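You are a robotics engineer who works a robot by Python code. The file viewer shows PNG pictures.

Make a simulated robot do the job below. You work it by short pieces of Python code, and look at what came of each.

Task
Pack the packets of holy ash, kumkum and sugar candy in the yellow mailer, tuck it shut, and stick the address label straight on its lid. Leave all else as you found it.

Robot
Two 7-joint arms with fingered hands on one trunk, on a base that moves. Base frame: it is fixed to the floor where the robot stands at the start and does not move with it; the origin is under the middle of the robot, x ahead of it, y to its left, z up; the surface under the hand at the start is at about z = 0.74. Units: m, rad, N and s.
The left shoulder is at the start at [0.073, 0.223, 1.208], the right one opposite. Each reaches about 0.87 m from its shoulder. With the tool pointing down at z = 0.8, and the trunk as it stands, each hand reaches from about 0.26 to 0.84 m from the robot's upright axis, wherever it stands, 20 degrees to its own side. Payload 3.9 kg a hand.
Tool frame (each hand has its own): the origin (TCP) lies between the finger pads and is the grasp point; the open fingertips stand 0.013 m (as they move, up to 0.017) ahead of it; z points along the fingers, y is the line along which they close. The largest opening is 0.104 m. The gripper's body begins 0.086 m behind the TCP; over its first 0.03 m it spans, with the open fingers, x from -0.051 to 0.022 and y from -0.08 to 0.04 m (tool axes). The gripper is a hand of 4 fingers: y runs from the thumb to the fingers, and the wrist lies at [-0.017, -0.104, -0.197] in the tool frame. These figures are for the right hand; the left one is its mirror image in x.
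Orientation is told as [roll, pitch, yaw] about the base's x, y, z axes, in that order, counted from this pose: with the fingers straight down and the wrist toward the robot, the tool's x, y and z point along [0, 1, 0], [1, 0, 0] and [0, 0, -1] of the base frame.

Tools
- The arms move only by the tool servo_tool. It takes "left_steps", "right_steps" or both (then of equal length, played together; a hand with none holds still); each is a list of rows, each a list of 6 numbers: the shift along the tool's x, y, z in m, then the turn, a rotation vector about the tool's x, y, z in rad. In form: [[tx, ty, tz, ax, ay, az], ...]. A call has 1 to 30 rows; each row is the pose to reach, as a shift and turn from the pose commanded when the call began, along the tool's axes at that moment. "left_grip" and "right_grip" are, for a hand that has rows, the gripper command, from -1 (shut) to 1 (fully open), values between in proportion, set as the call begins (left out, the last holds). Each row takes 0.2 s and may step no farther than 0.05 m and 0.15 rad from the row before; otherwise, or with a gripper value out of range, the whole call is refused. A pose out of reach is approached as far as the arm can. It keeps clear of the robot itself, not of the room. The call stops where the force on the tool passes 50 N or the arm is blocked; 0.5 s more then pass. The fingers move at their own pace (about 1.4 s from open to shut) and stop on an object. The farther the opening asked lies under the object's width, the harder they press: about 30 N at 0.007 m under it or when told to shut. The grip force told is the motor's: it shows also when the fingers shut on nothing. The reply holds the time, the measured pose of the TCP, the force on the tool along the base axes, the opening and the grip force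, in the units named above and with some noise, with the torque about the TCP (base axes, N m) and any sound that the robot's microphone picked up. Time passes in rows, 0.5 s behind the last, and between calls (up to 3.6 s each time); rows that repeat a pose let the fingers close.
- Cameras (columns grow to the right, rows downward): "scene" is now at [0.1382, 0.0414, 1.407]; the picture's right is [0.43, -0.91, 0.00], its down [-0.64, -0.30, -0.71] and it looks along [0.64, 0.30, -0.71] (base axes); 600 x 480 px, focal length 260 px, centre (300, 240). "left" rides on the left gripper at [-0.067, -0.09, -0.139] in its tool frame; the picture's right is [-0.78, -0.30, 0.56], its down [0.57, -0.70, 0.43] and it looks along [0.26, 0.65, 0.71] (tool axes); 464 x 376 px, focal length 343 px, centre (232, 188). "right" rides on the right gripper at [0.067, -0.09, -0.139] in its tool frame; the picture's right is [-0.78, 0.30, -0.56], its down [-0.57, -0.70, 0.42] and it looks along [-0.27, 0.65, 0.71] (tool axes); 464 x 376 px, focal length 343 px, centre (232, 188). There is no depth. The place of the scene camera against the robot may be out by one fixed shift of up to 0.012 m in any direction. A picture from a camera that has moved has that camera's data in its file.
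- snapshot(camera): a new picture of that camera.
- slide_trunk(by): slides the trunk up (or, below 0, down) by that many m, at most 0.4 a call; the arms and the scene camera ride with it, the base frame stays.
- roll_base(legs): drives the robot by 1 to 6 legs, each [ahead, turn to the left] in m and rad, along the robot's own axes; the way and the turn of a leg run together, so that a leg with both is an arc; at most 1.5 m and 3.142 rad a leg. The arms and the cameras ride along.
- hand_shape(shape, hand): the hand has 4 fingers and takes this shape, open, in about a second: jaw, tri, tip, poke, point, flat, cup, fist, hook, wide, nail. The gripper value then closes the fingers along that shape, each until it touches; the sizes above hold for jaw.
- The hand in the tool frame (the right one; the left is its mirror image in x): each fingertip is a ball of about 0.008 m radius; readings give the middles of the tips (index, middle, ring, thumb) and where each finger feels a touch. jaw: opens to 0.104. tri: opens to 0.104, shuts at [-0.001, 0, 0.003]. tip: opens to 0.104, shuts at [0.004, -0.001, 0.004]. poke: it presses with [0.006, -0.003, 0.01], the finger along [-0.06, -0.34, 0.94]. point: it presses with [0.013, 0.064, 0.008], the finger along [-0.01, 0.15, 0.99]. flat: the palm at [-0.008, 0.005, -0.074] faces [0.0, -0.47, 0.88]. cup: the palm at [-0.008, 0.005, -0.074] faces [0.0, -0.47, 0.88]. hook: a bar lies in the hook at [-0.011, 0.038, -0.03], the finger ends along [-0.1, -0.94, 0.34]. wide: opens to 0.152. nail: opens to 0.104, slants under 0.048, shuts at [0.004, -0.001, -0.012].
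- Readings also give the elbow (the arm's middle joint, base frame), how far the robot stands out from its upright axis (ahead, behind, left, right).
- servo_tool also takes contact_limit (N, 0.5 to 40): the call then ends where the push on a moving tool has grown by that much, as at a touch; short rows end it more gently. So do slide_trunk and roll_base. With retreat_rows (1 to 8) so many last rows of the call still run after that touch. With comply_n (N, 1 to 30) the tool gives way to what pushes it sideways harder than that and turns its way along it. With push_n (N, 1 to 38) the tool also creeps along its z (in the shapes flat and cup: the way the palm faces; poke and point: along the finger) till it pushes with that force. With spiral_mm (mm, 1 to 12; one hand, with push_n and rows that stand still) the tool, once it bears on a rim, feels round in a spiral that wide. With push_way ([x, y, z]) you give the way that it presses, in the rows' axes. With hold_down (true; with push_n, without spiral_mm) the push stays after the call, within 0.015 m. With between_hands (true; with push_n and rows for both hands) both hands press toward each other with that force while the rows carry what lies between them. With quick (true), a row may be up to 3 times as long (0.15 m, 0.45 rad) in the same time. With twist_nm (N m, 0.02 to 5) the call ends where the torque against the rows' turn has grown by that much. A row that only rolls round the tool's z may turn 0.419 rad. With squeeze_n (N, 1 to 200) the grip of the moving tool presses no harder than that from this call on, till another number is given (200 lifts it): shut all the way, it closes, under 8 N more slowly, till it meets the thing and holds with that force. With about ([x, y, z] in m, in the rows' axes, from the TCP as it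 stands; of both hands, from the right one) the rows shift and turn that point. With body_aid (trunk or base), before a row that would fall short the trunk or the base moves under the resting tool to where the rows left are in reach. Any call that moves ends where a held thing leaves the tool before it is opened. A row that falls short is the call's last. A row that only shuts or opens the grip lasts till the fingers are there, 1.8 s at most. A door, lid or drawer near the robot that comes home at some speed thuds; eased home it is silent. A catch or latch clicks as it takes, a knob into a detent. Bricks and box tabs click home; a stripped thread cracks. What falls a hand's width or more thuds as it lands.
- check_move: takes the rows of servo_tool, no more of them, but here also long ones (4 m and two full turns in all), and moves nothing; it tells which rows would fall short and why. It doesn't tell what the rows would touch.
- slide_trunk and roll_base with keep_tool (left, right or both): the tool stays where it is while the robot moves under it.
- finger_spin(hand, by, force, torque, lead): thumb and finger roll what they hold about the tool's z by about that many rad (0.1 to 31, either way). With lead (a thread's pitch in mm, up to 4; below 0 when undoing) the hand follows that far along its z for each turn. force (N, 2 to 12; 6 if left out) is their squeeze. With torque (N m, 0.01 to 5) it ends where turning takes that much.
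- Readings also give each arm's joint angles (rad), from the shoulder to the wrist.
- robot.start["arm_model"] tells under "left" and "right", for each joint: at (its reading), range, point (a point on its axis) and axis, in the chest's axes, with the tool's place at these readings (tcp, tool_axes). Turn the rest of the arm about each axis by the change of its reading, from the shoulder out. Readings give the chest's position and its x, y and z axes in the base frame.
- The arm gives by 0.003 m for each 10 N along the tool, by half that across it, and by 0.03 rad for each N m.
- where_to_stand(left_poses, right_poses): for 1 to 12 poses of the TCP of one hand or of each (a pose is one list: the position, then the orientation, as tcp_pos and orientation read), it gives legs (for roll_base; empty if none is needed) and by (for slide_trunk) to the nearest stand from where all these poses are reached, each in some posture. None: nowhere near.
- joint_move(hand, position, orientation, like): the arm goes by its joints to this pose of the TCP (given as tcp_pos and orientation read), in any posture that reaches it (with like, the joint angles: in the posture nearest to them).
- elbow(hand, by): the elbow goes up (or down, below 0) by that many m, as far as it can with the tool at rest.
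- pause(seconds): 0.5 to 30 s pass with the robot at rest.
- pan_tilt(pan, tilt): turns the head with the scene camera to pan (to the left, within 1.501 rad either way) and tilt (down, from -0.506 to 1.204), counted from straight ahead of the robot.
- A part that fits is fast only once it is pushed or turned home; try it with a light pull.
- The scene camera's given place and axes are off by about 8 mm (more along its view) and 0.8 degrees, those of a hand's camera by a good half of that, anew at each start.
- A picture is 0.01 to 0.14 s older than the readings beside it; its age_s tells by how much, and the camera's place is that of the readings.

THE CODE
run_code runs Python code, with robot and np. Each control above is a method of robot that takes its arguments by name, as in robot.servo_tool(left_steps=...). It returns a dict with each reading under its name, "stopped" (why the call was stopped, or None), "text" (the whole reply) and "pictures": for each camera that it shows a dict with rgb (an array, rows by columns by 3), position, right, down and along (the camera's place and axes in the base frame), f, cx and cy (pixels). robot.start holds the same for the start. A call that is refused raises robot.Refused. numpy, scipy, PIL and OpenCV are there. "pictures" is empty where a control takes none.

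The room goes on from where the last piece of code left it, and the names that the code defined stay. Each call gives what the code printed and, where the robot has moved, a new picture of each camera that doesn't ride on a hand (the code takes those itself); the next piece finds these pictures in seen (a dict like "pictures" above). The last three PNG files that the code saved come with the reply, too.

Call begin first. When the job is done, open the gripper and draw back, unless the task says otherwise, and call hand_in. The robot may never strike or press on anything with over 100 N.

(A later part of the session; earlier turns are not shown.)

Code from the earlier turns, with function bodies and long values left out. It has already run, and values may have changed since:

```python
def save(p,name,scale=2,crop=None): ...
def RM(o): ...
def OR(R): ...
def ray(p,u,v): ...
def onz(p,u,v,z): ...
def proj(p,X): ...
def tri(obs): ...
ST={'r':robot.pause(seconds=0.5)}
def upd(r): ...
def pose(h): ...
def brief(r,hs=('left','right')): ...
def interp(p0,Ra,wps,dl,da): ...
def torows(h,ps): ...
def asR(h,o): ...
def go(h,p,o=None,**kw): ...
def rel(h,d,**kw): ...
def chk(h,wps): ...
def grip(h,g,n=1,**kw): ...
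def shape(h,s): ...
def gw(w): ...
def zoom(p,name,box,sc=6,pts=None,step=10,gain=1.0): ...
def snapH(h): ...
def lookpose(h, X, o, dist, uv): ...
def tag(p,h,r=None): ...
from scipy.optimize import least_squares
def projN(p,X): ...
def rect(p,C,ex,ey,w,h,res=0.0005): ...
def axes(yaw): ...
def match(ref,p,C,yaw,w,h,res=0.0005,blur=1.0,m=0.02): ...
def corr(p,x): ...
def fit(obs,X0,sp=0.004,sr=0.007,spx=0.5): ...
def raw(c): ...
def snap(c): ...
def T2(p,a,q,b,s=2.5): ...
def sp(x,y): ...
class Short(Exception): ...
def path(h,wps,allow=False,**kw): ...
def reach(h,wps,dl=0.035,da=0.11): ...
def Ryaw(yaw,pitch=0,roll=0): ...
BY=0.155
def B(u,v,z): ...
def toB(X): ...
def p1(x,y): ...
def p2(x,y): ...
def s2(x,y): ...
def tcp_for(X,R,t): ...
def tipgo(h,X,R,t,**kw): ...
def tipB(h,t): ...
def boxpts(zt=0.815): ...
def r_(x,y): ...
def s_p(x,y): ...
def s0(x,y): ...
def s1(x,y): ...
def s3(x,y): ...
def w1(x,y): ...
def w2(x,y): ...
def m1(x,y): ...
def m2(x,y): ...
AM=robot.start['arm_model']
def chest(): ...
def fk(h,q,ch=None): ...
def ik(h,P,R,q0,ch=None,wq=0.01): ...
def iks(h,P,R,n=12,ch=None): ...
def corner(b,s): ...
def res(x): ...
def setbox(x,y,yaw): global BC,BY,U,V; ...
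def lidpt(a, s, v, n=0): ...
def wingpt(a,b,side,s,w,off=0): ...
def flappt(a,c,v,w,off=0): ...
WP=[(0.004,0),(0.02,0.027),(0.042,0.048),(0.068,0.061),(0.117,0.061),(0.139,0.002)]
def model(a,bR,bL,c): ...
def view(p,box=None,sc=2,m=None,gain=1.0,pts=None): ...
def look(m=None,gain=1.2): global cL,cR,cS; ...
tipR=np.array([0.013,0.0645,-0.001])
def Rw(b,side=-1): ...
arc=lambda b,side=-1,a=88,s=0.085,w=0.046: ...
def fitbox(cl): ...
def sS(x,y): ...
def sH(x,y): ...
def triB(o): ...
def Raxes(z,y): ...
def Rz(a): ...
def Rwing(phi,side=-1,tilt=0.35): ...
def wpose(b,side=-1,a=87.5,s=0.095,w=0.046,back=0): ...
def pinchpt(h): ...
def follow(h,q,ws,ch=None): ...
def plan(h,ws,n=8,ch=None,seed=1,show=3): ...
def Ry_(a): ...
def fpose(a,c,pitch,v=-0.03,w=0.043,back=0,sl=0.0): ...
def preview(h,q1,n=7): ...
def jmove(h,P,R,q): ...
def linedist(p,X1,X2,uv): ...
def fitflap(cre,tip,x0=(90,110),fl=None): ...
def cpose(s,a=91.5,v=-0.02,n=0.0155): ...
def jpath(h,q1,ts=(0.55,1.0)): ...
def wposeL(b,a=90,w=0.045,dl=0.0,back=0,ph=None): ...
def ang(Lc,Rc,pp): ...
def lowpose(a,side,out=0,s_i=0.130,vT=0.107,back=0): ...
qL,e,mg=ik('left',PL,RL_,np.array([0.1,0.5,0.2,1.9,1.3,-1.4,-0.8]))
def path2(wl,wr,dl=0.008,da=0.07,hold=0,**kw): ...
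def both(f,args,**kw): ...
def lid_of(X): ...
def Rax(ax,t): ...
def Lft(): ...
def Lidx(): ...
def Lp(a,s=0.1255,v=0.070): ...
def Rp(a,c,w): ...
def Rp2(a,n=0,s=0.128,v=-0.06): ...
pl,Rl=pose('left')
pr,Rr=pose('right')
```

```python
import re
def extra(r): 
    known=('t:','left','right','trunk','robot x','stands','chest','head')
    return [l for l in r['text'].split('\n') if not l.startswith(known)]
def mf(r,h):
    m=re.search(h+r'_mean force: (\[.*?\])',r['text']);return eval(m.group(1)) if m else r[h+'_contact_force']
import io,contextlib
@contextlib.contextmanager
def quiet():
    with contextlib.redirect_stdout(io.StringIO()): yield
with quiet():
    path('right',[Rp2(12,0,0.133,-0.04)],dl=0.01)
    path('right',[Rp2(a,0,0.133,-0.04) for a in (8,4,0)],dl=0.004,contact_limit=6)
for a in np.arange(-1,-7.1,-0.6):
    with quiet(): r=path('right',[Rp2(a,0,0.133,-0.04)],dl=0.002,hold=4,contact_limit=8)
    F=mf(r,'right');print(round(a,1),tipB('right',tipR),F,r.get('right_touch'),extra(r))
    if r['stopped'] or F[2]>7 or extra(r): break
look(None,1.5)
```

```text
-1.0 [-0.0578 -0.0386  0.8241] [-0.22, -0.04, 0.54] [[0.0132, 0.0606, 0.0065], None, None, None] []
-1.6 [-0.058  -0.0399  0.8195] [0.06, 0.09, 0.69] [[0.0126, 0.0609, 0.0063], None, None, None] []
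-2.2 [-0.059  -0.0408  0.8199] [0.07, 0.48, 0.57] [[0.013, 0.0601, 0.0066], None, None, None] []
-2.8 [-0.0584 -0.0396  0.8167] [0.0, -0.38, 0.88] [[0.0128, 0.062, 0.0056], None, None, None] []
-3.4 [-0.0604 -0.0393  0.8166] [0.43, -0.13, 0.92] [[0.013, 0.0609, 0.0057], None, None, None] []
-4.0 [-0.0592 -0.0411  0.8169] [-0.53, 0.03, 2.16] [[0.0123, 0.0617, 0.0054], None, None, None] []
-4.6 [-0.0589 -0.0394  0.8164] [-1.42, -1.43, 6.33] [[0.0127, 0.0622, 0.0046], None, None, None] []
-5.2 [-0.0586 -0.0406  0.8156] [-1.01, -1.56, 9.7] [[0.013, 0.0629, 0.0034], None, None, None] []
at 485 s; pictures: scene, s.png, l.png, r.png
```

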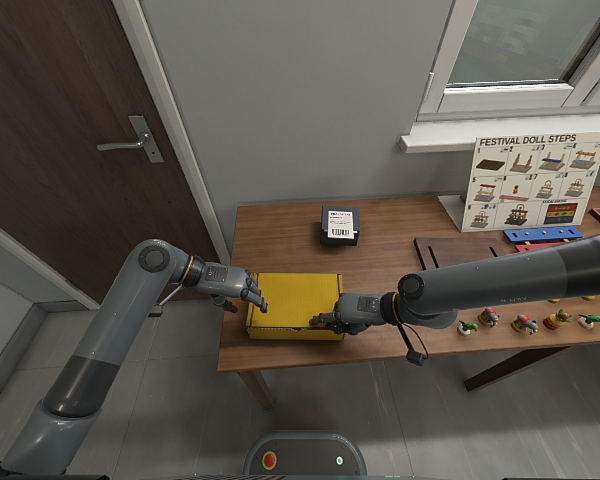

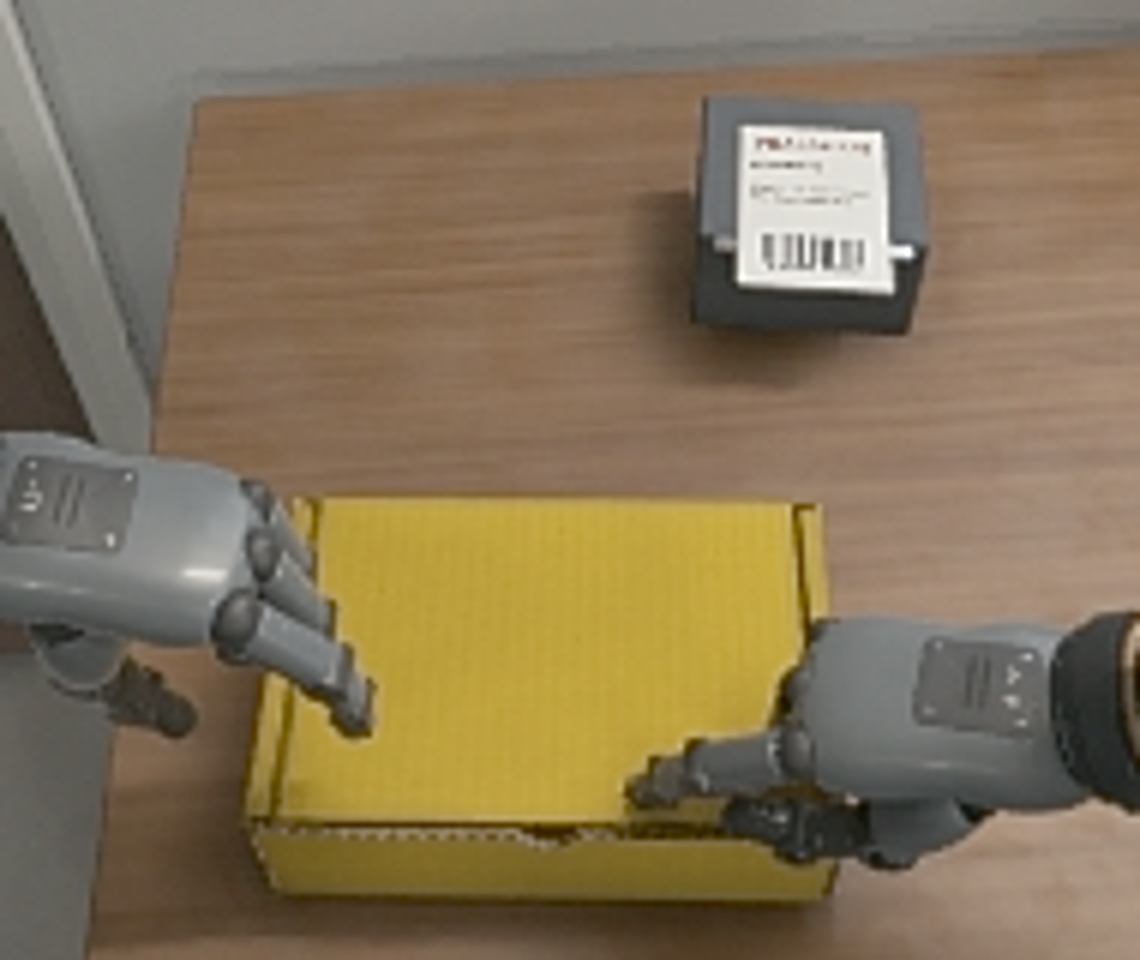

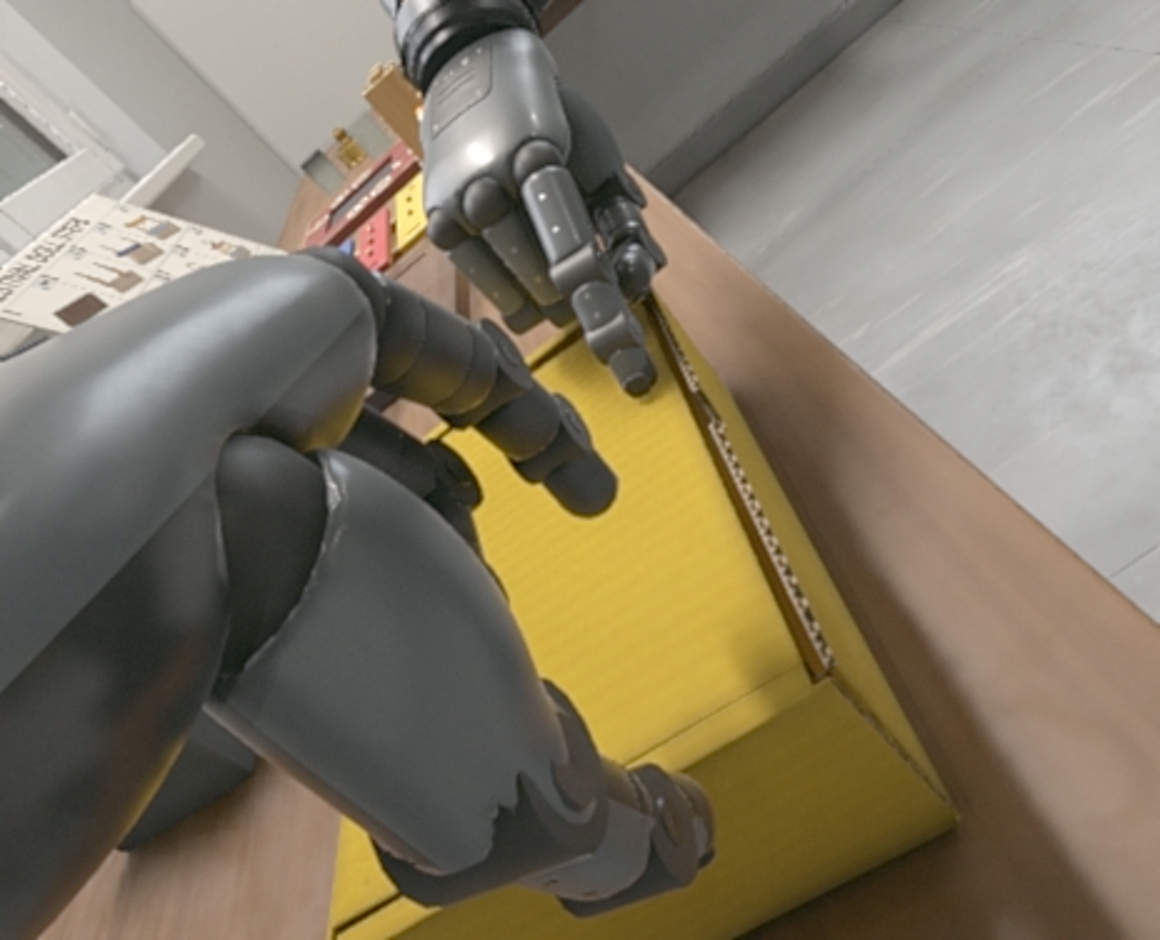

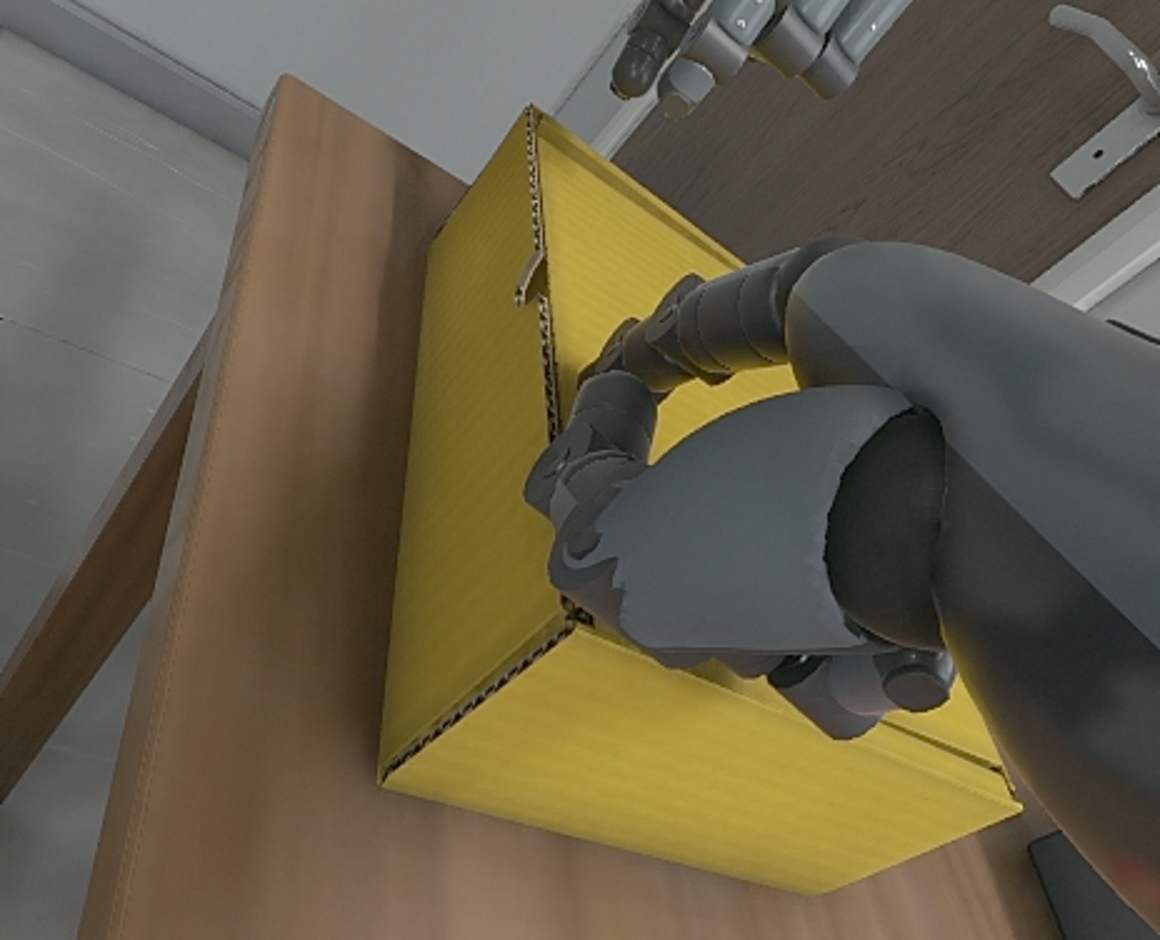

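```python
for a in (-4,-3,-2,-1,0,1,2,4,6,8,10,13):
    with quiet(): r=path('right',[Rp2(a,0,0.133,-0.04)],dl=0.003,hold=4)
    F=mf(r,'right');print(round(a,1),tipB('right',tipR),F,r.get('right_touch') is not None,extra(r))
look((6,88,88,95),1.5)
```

```text
-4 [-0.058  -0.0395  0.8157] [-0.45, -1.16, 11.19] True []
-3 [-0.0583 -0.038   0.8164] [0.05, -0.42, 10.26] True []
-2 [-0.0592 -0.0395  0.8163] [0.62, 2.07, 5.52] True []
-1 [-0.0588 -0.0418  0.8195] [0.09, 0.13, 1.61] True []
0 [-0.0587 -0.0408  0.8238] [0.13, 0.17, 0.77] True []
1 [-0.0587 -0.0408  0.827 ] [-0.4, -0.01, 0.63] True []
2 [-0.0573 -0.039   0.8302] [-0.12, 0.0, 0.58] True []
4 [-0.0578 -0.04    0.8335] [-0.1, 0.18, 0.41] True []
6 [-0.0568 -0.0403  0.8378] [-0.06, -0.05, 0.2] False []
8 [-0.0562 -0.04    0.8423] [-0.26, 0.1, -0.17] False []
10 [-0.0535 -0.04    0.8472] [-0.18, -0.28, 0.19] False []
13 [-0.0531 -0.0408  0.8544] [0.06, -0.12, 0.07] False []
at 501 s; pictures: scene, s.png, l.png, r.png
```

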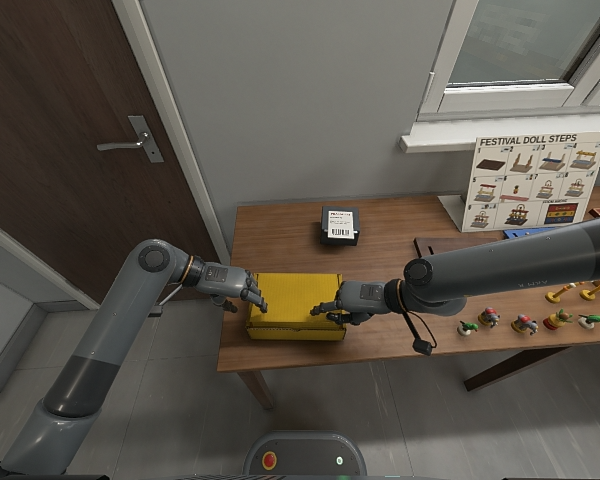

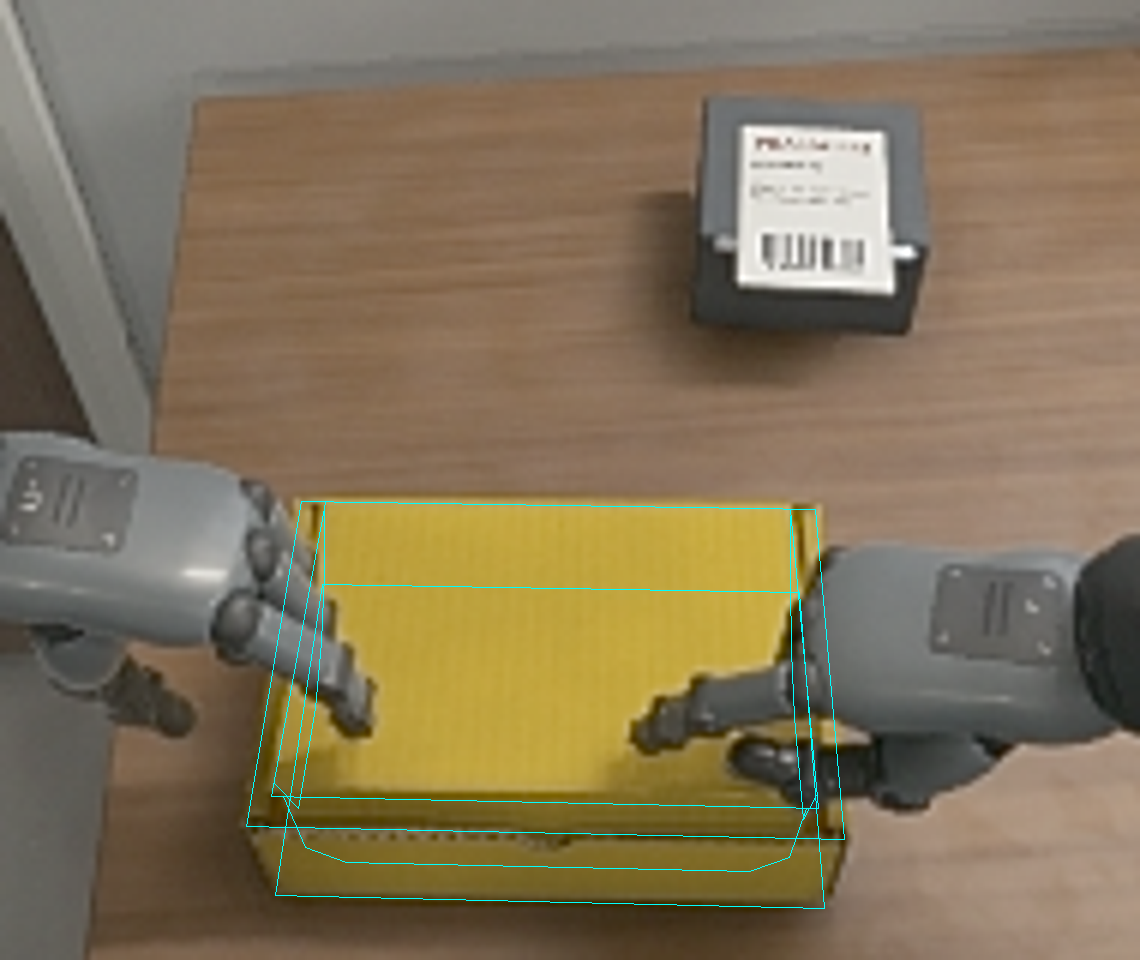

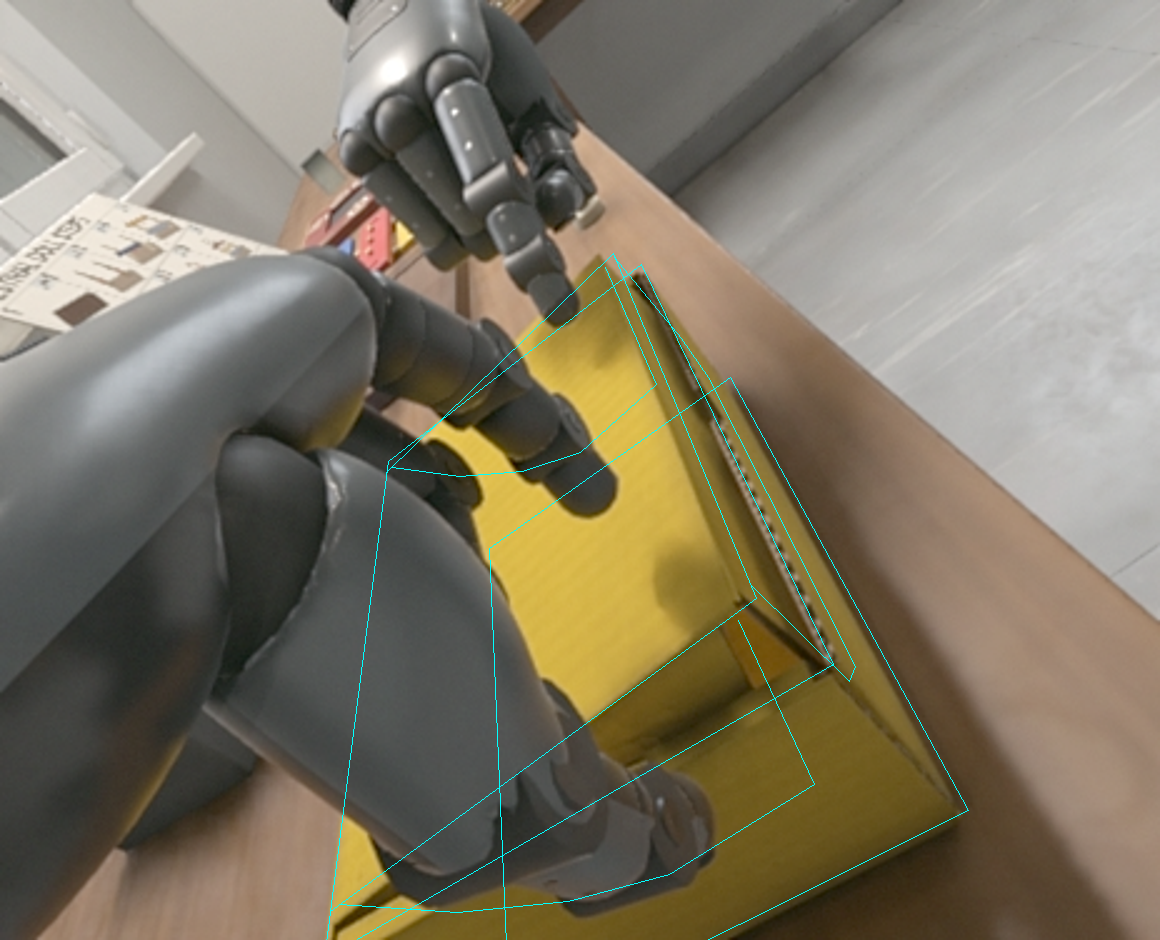

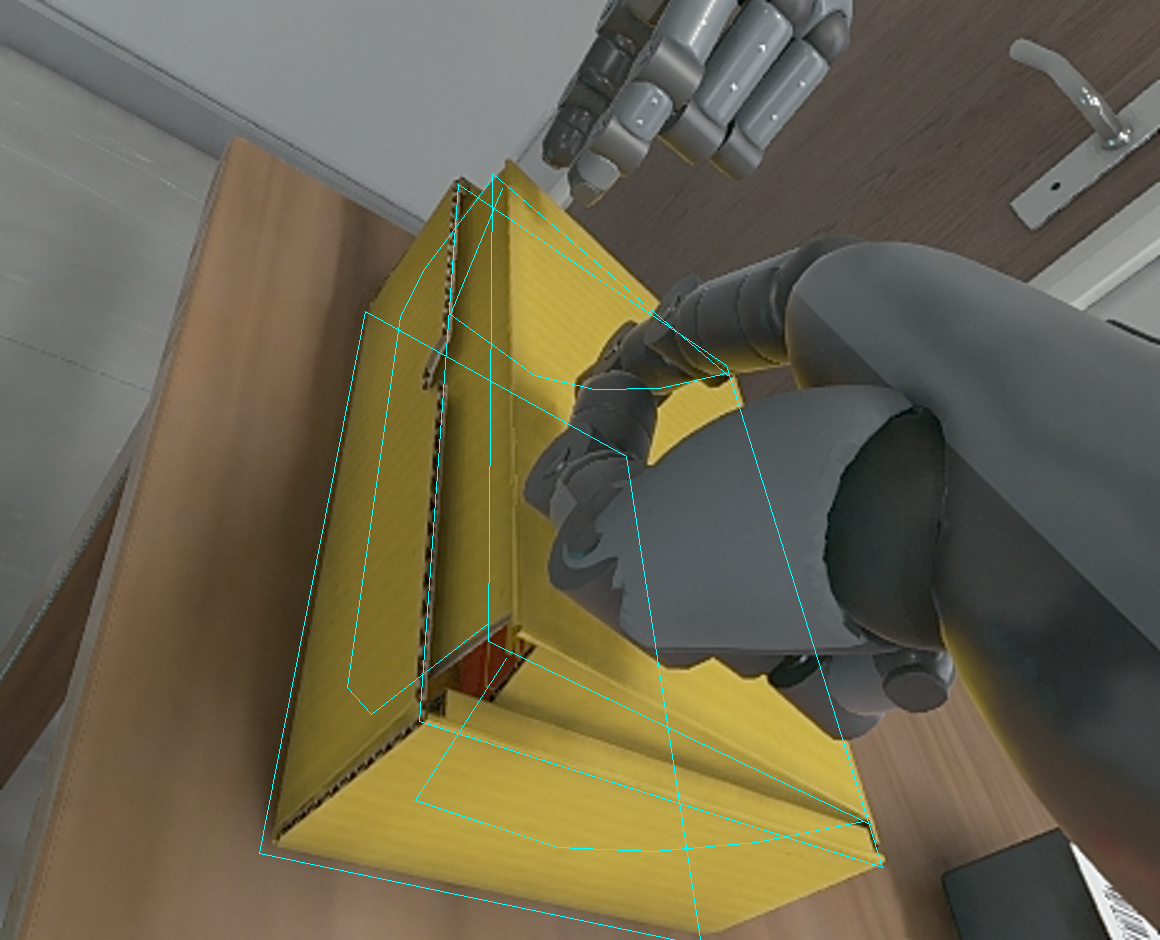

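```python
print(np.array(AM['right']['range']).T)
thR=np.array([0,-0.06,0.001])
for yw,pt in ((0.3,-1.5),(0.6,-1.5),(0.9,-1.5),(0.6,-1.3)):
    Rt=Ryaw(BY+yw,pt,0)
    ws=[(tcp_for(B(u,0.0,z),Rt,thR),Rt) for u,z in ((-0.12,0.825),(-0.064,0.823),(-0.085,0.85),(-0.10,0.90),(-0.13,0.85))]
    print(yw,pt);o=plan('right',ws,n=6)
print(ST['r']['right_joint angles'])
```

```text
[[-1.1519 -0.4014 -2.5656  0.0349 -2.8623 -2.0071 -3.002 ]
 [ 2.9671  2.5656  2.5656  2.5133  2.8623  2.0071  3.002 ]]
0.3 -1.5
  seed 7 margin 0.58 jump 0.20 [ 0.03  0.57 -1.31  1.61 -2.17 -1.42  2.31] [ 0.01  0.61 -1.32  1.72 -2.17 -1.4   2.25] elb [-0.36 -0.38  0.95] [-0.36 -0.39  0.95]
  seed 6 margin 0.46 jump 0.19 [-0.61  0.23 -0.95  1.8   0.22  1.05 -0.63] [-0.66  0.26 -0.97  1.9   0.2   1.01 -0.65] elb [-0.54 -0.28  0.96] [-0.55 -0.28  0.97]
  seed 3 margin 0.45 jump 0.20 [ 0.21  0.59 -1.51  1.6  -2.   -1.56  2.24] [ 0.2   0.62 -1.52  1.7  -2.   -1.54  2.17] elb [-0.31 -0.38  0.95] [-0.31 -0.39  0.96]
0.6 -1.5
  seed 1 margin 0.48 jump 0.19 [-0.62  0.24 -0.8   1.78 -0.11  0.98 -0.14] [-0.67  0.27 -0.82  1.88 -0.14  0.94 -0.14] elb [-0.54 -0.29  0.96] [-0.55 -0.29  0.97]
  seed 5 margin 0.47 jump 0.19 [-0.59  0.28 -0.83  1.79 -0.05  0.98 -0.19] [-0.65  0.31 -0.85  1.9  -0.07  0.93 -0.2 ] elb [-0.53 -0.3   0.96] [-0.54 -0.3   0.97]
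  seed 2 margin 0.46 jump 0.20 [ 0.45  0.72 -1.7   1.64 -1.96 -1.53  2.44] [ 0.45  0.76 -1.71  1.75 -1.96 -1.5   2.38] elb [-0.25 -0.4   0.99] [-0.25 -0.42  1.  ]
0.9 -1.5
  seed 5 margin 0.51 jump 0.20 [-0.46  0.39 -0.79  1.75 -0.19  1.    0.16] [-0.51  0.42 -0.79  1.86 -0.21  0.95  0.16] elb [-0.49 -0.33  0.95] [-0.51 -0.34  0.96]
  seed 1 margin 0.50 jump 0.20 [-0.44  0.43 -0.82  1.77 -0.12  0.99  0.11] [-0.49  0.46 -0.82  1.88 -0.14  0.94  0.11] elb [-0.49 -0.34  0.95] [-0.5  -0.35  0.96]
  seed 3 margin 0.44 jump 0.20 [-0.33  0.56 -0.96  1.82  0.12  0.97 -0.07] [-0.38  0.6  -0.95  1.93  0.1   0.92 -0.08] elb [-0.45 -0.38  0.96] [-0.47 -0.39  0.97]
0.6 -1.3
  seed 2 margin 0.47 jump 0.19 [ 0.42  0.8  -1.66  1.8  -1.84 -1.32  2.36] [ 0.42  0.84 -1.66  1.9  -1.83 -1.3   2.3 ] elb [-0.26 -0.42  1.  ] [-0.26 -0.43  1.01]
  seed 4 margin 0.47 jump 0.19 [ 0.38  0.81 -1.61  1.8  -1.87 -1.28  2.37] [ 0.37  0.85 -1.61  1.9  -1.86 -1.27  2.31] elb [-0.27 -0.43  1.  ] [-0.27 -0.44  1.01]
  seed 3 margin 0.47 jump 0.19 [ 0.32  0.81 -1.55  1.81 -1.92 -1.24  2.39] [ 0.31  0.85 -1.55  1.91 -1.9  -1.22  2.33] elb [-0.28 -0.43  1.  ] [-0.28 -0.44  1.  ]
[1.538, 1.281, -2.082, 2.278, 2.609, 0.047, -1.318]
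at 501 s; pictures: none, as the robot has not moved
```

```python
print(WP)
p,R=pose('right')
ws=[(p+np.array([0,-0.03,0.04]),R),(B(-0.10,-0.22,0.95),Ryaw(BY+1.2,-0.6,0))]
assert reach('right',ws); path('right',ws)
shape('right','tip')
print(ST['r']['right_joint angles'])
Rt=Ryaw(BY+0.6,-1.5,0)
Pw=tcp_for(B(-0.15,-0.08,0.87),Rt,thR)
q1,e,mg=ik('right',Pw,Rt,np.array([-0.55,0.35,-0.8,1.8,-0.1,0.98,-0.14]));print(np.round(q1,2),e,mg)
preview('right',q1,9)
```

```text
[(0.004, 0), (0.02, 0.027), (0.042, 0.048), (0.068, 0.061), (0.117, 0.061), (0.139, 0.002)]
right right hand would fall short: row 2 (row 2: joint 5 at its end (1 is at the shoulder); short by 0.005 m and 0.017 rad; another posture of the arm reaches the last pose; with body_aid the robot looks for a place from which the rows are in reach)
Traceback (most recent call last):
  File "code111", line 4, in <module>
    assert reach('right',ws); path('right',ws)
           ~~~~~^^^^^^^^^^^^
AssertionError
at 501 s; pictures: scene
```

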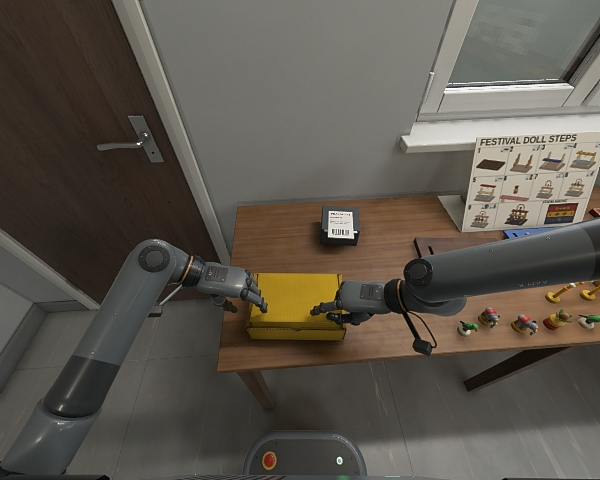

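```python
p,R=pose('right')
ws=[(p+np.array([0.0,-0.02,0.05]),R)]
if reach('right',ws): path('right',ws)
print(ST['r']['right_joint angles'])
Rt=Ryaw(BY+0.6,-1.5,0)
Pw=tcp_for(B(-0.15,-0.08,0.90),Rt,thR)
q1,e,mg=ik('right',Pw,Rt,np.array([-0.55,0.35,-0.8,1.8,-0.1,0.98,-0.14]));print(np.round(q1,2),e,mg)
preview('right',q1,9)
```

```text
right every row is in reach
right p [0.5157 0.0798 0.8887] o [-0.004 -0.257  1.364] F [0.1, 0.7, -0.1] w 0.0 ff 0.1
  t 502.1 stopped None ["right joints allow a turn about the tool's z of: [0.524, -3.665]"]
[1.745, 1.433, -2.192, 2.377, 2.621, -0.049, -1.276]
[-0.83  0.5  -0.7   2.16 -0.08  0.94 -0.06] 7.139149038168351e-05 0.325977375198405
  tcp [-0.06 -0.12  0.89] elb [-0.21 -0.48  1.31] wr [-0.08 -0.27  1.05]
  tcp [-0.07 -0.08  0.85] elb [-0.18 -0.47  1.25] wr [-0.09 -0.25  1.  ]
  tcp [-0.09 -0.02  0.83] elb [-0.18 -0.47  1.18] wr [-0.11 -0.21  0.95]
  tcp [-0.11  0.04  0.85] elb [-0.2  -0.47  1.11] wr [-0.14 -0.17  0.92]
  tcp [-0.11  0.07  0.89] elb [-0.25 -0.46  1.04] wr [-0.17 -0.14  0.9 ]
  tcp [-0.1   0.07  0.94] elb [-0.32 -0.44  1.  ] wr [-0.2  -0.13  0.89]
  tcp [-0.1   0.03  0.97] elb [-0.41 -0.42  0.98] wr [-0.22 -0.14  0.89]
  tcp [-0.11 -0.03  0.98] elb [-0.5  -0.39  0.98] wr [-0.25 -0.17  0.88]
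  tcp [-0.15 -0.08  0.96] elb [-0.58 -0.35  1.02] wr [-0.31 -0.21  0.87]
at 502 s; pictures: scene
```

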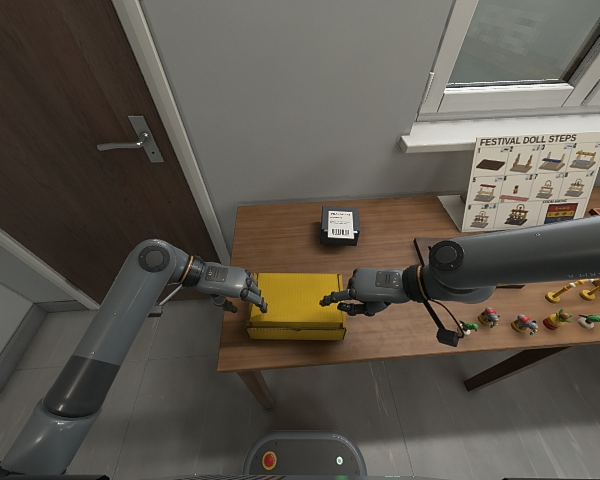

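```python
HP=np.array([[0,0,0],[0.013,0.07,0.008],[0,-0.069,0.01],[-0.05,0.05,-0.03],[0.067,-0.09,-0.139]])
def clear_cost(h,q):
    p,Q,pts_=fk(h,q);m=np.array([1 if h=='right' else -1,1,1])
    X=[p+Q@(x*m) for x in HP]+[pts_[3],pts_[5]]
    X=np.array([toB(x) for x in X])
    c=np.sum(np.maximum(0,0.885-X[:,2])*(X[:,0]>-0.22))
    c+=np.sum(np.maximum(0,X[:,1]*m[0]+0.02))+np.sum(np.maximum(0,X[:,0]-0.2))+np.sum(np.maximum(0,-0.33-X[:5,0]))+np.sum(np.maximum(0,X[:5,2]-1.15))
    return c
def via(h,q0,q1):
    lo,hi=np.array(AM[h]['range']).T
    def res(qm):
        qs=[q0+(qm-q0)*t for t in np.linspace(0.2,1,5)]+[qm+(q1-qm)*t for t in np.linspace(0.2,0.8,4)]
        return np.r_[[10*clear_cost(h,q) for q in qs],0.03*(qm-(q0+q1)/2)]
    s=least_squares(res,(q0+q1)/2,bounds=(lo+0.2,hi-0.2),max_nfev=60);print(np.round(s.fun,2));return s.x
def prev2(h,qs,n=5):
    for a,b in zip(qs[:-1],qs[1:]):
        for t in np.linspace(0,1,n)[1:]:
            p,Q,pts_=fk(h,a+(b-a)*t);print('  tcp',np.round(toB(p),2),'z',np.round(Q[:,2],1),'elb',np.round(toB(pts_[3]),2),'wr',np.round(toB(pts_[5]),2))
q0=np.array(ST['r']['right_joint angles'])
qm=via('right',q0,q1);print(np.round(qm,2));prev2('right',[q0,qm,q1])
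```

```text
[ 0.07  0.    0.    0.    0.01  0.    0.    0.    0.    0.01  0.02  0.01
 -0.   -0.01 -0.01  0.03]
[ 0.83  1.53 -1.05  2.14  1.09  0.16  0.43]
  tcp [ 0.01 -0.11  0.92] z [ 0.1  0.4 -0.9] elb [-0.21 -0.49  1.28] wr [-0.04 -0.27  1.06]
  tcp [ 0.08 -0.1   0.97] z [ 0.2  0.5 -0.9] elb [-0.22 -0.5   1.26] wr [-0.   -0.28  1.09]
  tcp [ 0.12 -0.12  1.03] z [ 0.3  0.6 -0.8] elb [-0.24 -0.51  1.24] wr [ 0.02 -0.3   1.12]
  tcp [ 0.15 -0.14  1.1 ] z [ 0.4  0.6 -0.7] elb [-0.26 -0.52  1.22] wr [ 0.03 -0.32  1.15]
  tcp [ 0.07 -0.08  1.  ] z [ 0.3  0.8 -0.6] elb [-0.27 -0.51  1.12] wr [-0.02 -0.28  1.02]
  tcp [-0.02 -0.05  0.96] z [ 0.4  0.9 -0.3] elb [-0.35 -0.48  1.03] wr [-0.11 -0.25  0.93]
  tcp [-0.09 -0.05  0.95] z [ 0.6  0.8 -0.2] elb [-0.47 -0.43  1.  ] wr [-0.21 -0.22  0.88]
  tcp [-0.15 -0.08  0.96] z [ 0.8  0.6 -0.1] elb [-0.58 -0.35  1.02] wr [-0.31 -0.21  0.87]
at 502 s; pictures: none, as the robot has not moved
```

```python
jpath('right',qm,(0.5,1.0))
shape('right','tip')
jpath('right',q1,(0.5,1.0))
look(None,1.3)
```

```text
right p [0.6516 0.1079 0.9711] o [-0.007 -0.535  1.122] F [0.8, -0.4, -0.2] w 0.0 ff 0.1
  t 503.6 stopped None []
[1.283, 1.47, -1.511, 2.173, 2.621, -0.066, -1.121]
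right p [0.7283 0.0705 1.096 ] o [ 0.093 -0.818  0.891] F [0.5, -0.4, -0.1] w 0.0 ff 0.0
  t 506.1 stopped None []
[0.771, 1.496, -0.747, 2.053, 2.665, -0.166, -1.026]
right tip [[0.0125, 0.0589, 0.0023], [-0.0109, -0.0035, -0.047], [-0.0298, -0.0075, -0.0545], [0.0016, -0.055, 0.003]] 0.0945
right p [0.6474 0.0776 0.8865] o [ 0.1   -1.015  0.629] F [0.9, 0.0, 0.4] w 0.0971 ff 0.1
  t 509.3 stopped None []
[-0.019, 1.007, -0.73, 2.105, 1.302, 0.387, -0.548]
right p [0.4266 0.119  0.9606] o [ 0.034 -1.501  0.625] F [0.4, 0.7, 0.6] w 0.0971 ff 0.0
  t 511.5 stopped None []
[-0.826, 0.499, -0.702, 2.159, -0.082, 0.935, -0.068]
at 512 s; pictures: scene, s.png, l.png, r.png
```

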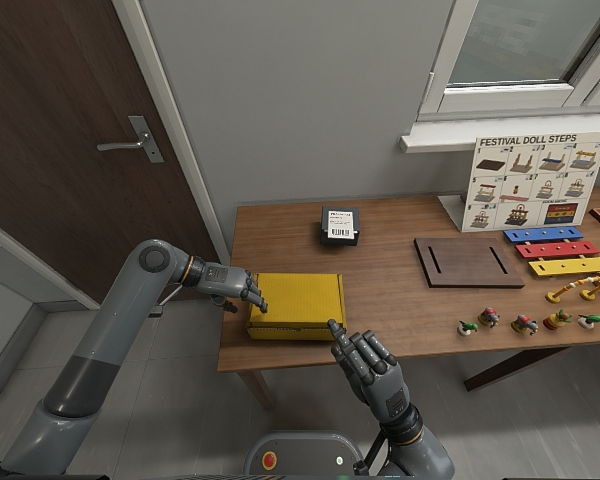

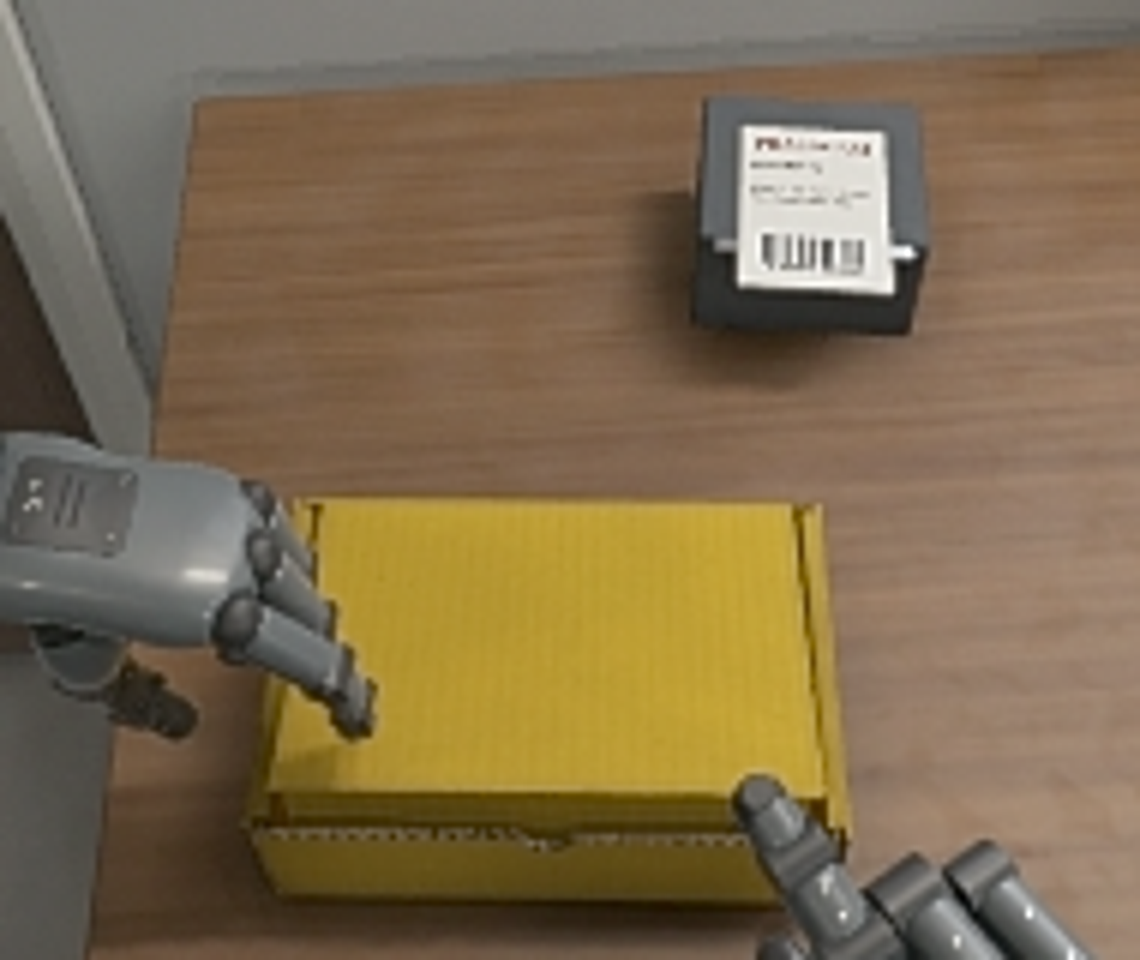

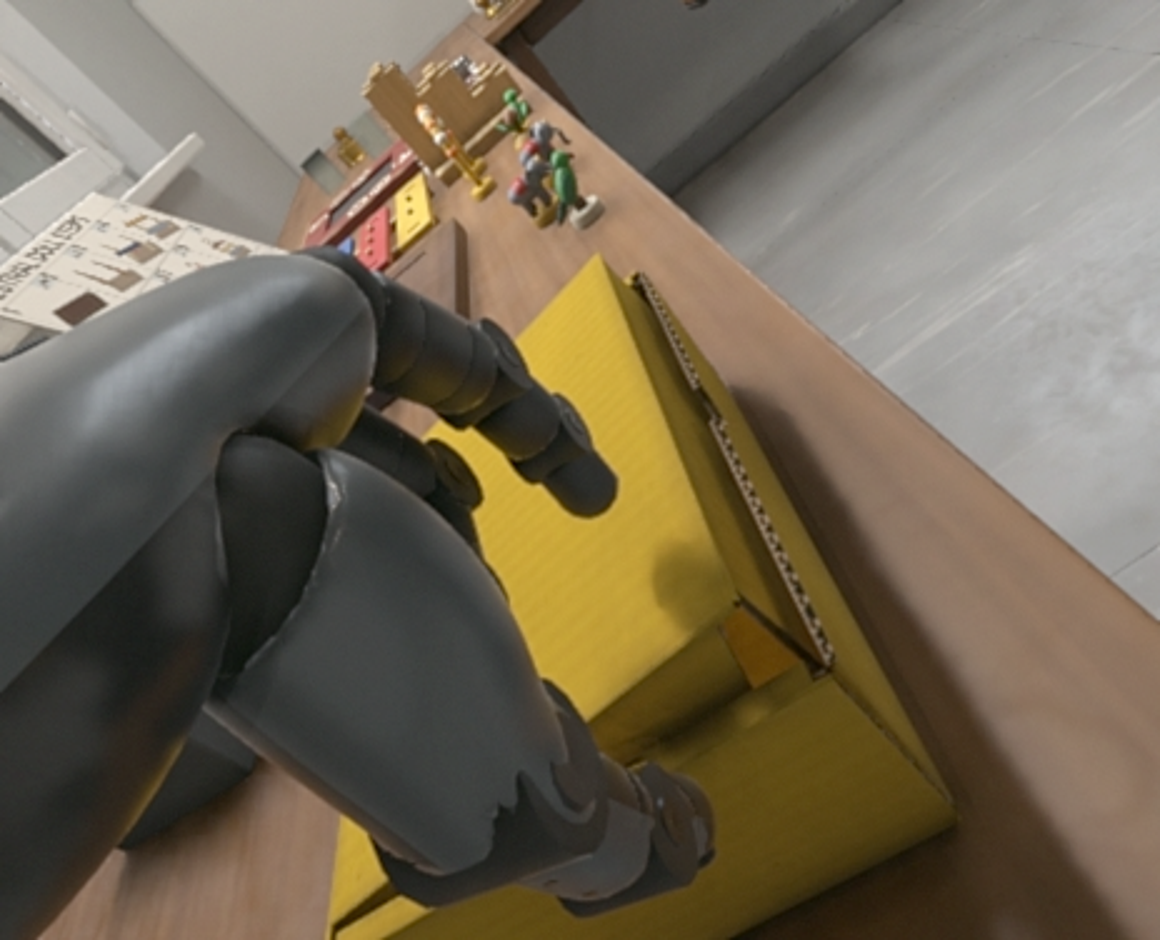

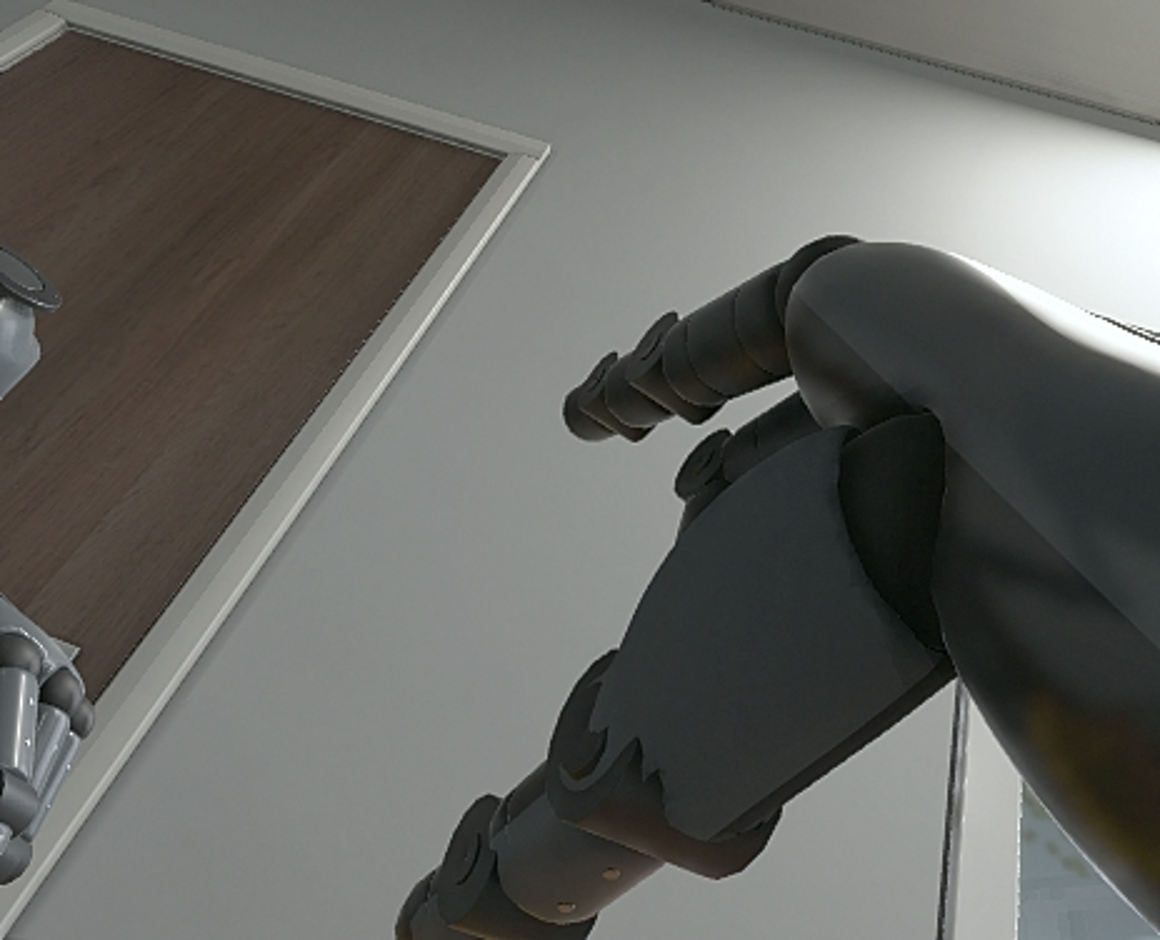

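```python
wl=[Lp(34,0.13,0.055)]
assert reach('left',wl); path('left',wl,hold=1)
thR=np.array(ST['r']['right_fingertips'][3]);print(thR)
vv=0.03
def Tp(X): return (tcp_for(X,Rt,thR),Rt)
ws=[Tp(B(-0.13,0.0,0.84)),Tp(B(-0.095,vv,0.824))]
assert reach('right',ws); path('right',ws,dl=0.02,hold=2)
print(tipB('right',thR),ST['r']['right_joint angles'])
look((7.5,88,88,95),1.3)
```

```text
left every row is in reach
left p [0.5438 0.2949 0.8878] o [-0.016 -0.288 -1.493] F [0.9, 0.3, 0.3] w 0.0603 ff 0.0
  t 514.9 stopped None ["left joints allow a turn about the tool's z of: [2.793, -2.269]"]
[ 0.     -0.0601  0.0013]
right every row is in reach
right p [0.4739 0.2303 0.8831] o [-0.049 -1.497  0.72 ] F [-0.2, 0.2, -0.1] w 0.0971 ff 0.1
  t 517.4 stopped None ["right joints allow a turn about the tool's z of: [0.524, -1.92]"]
[-0.0953  0.0289  0.8231] [-0.511, 0.202, -0.845, 1.719, -0.042, 0.932, -0.206]
at 518 s; pictures: scene, s.png, l.png, r.png
```

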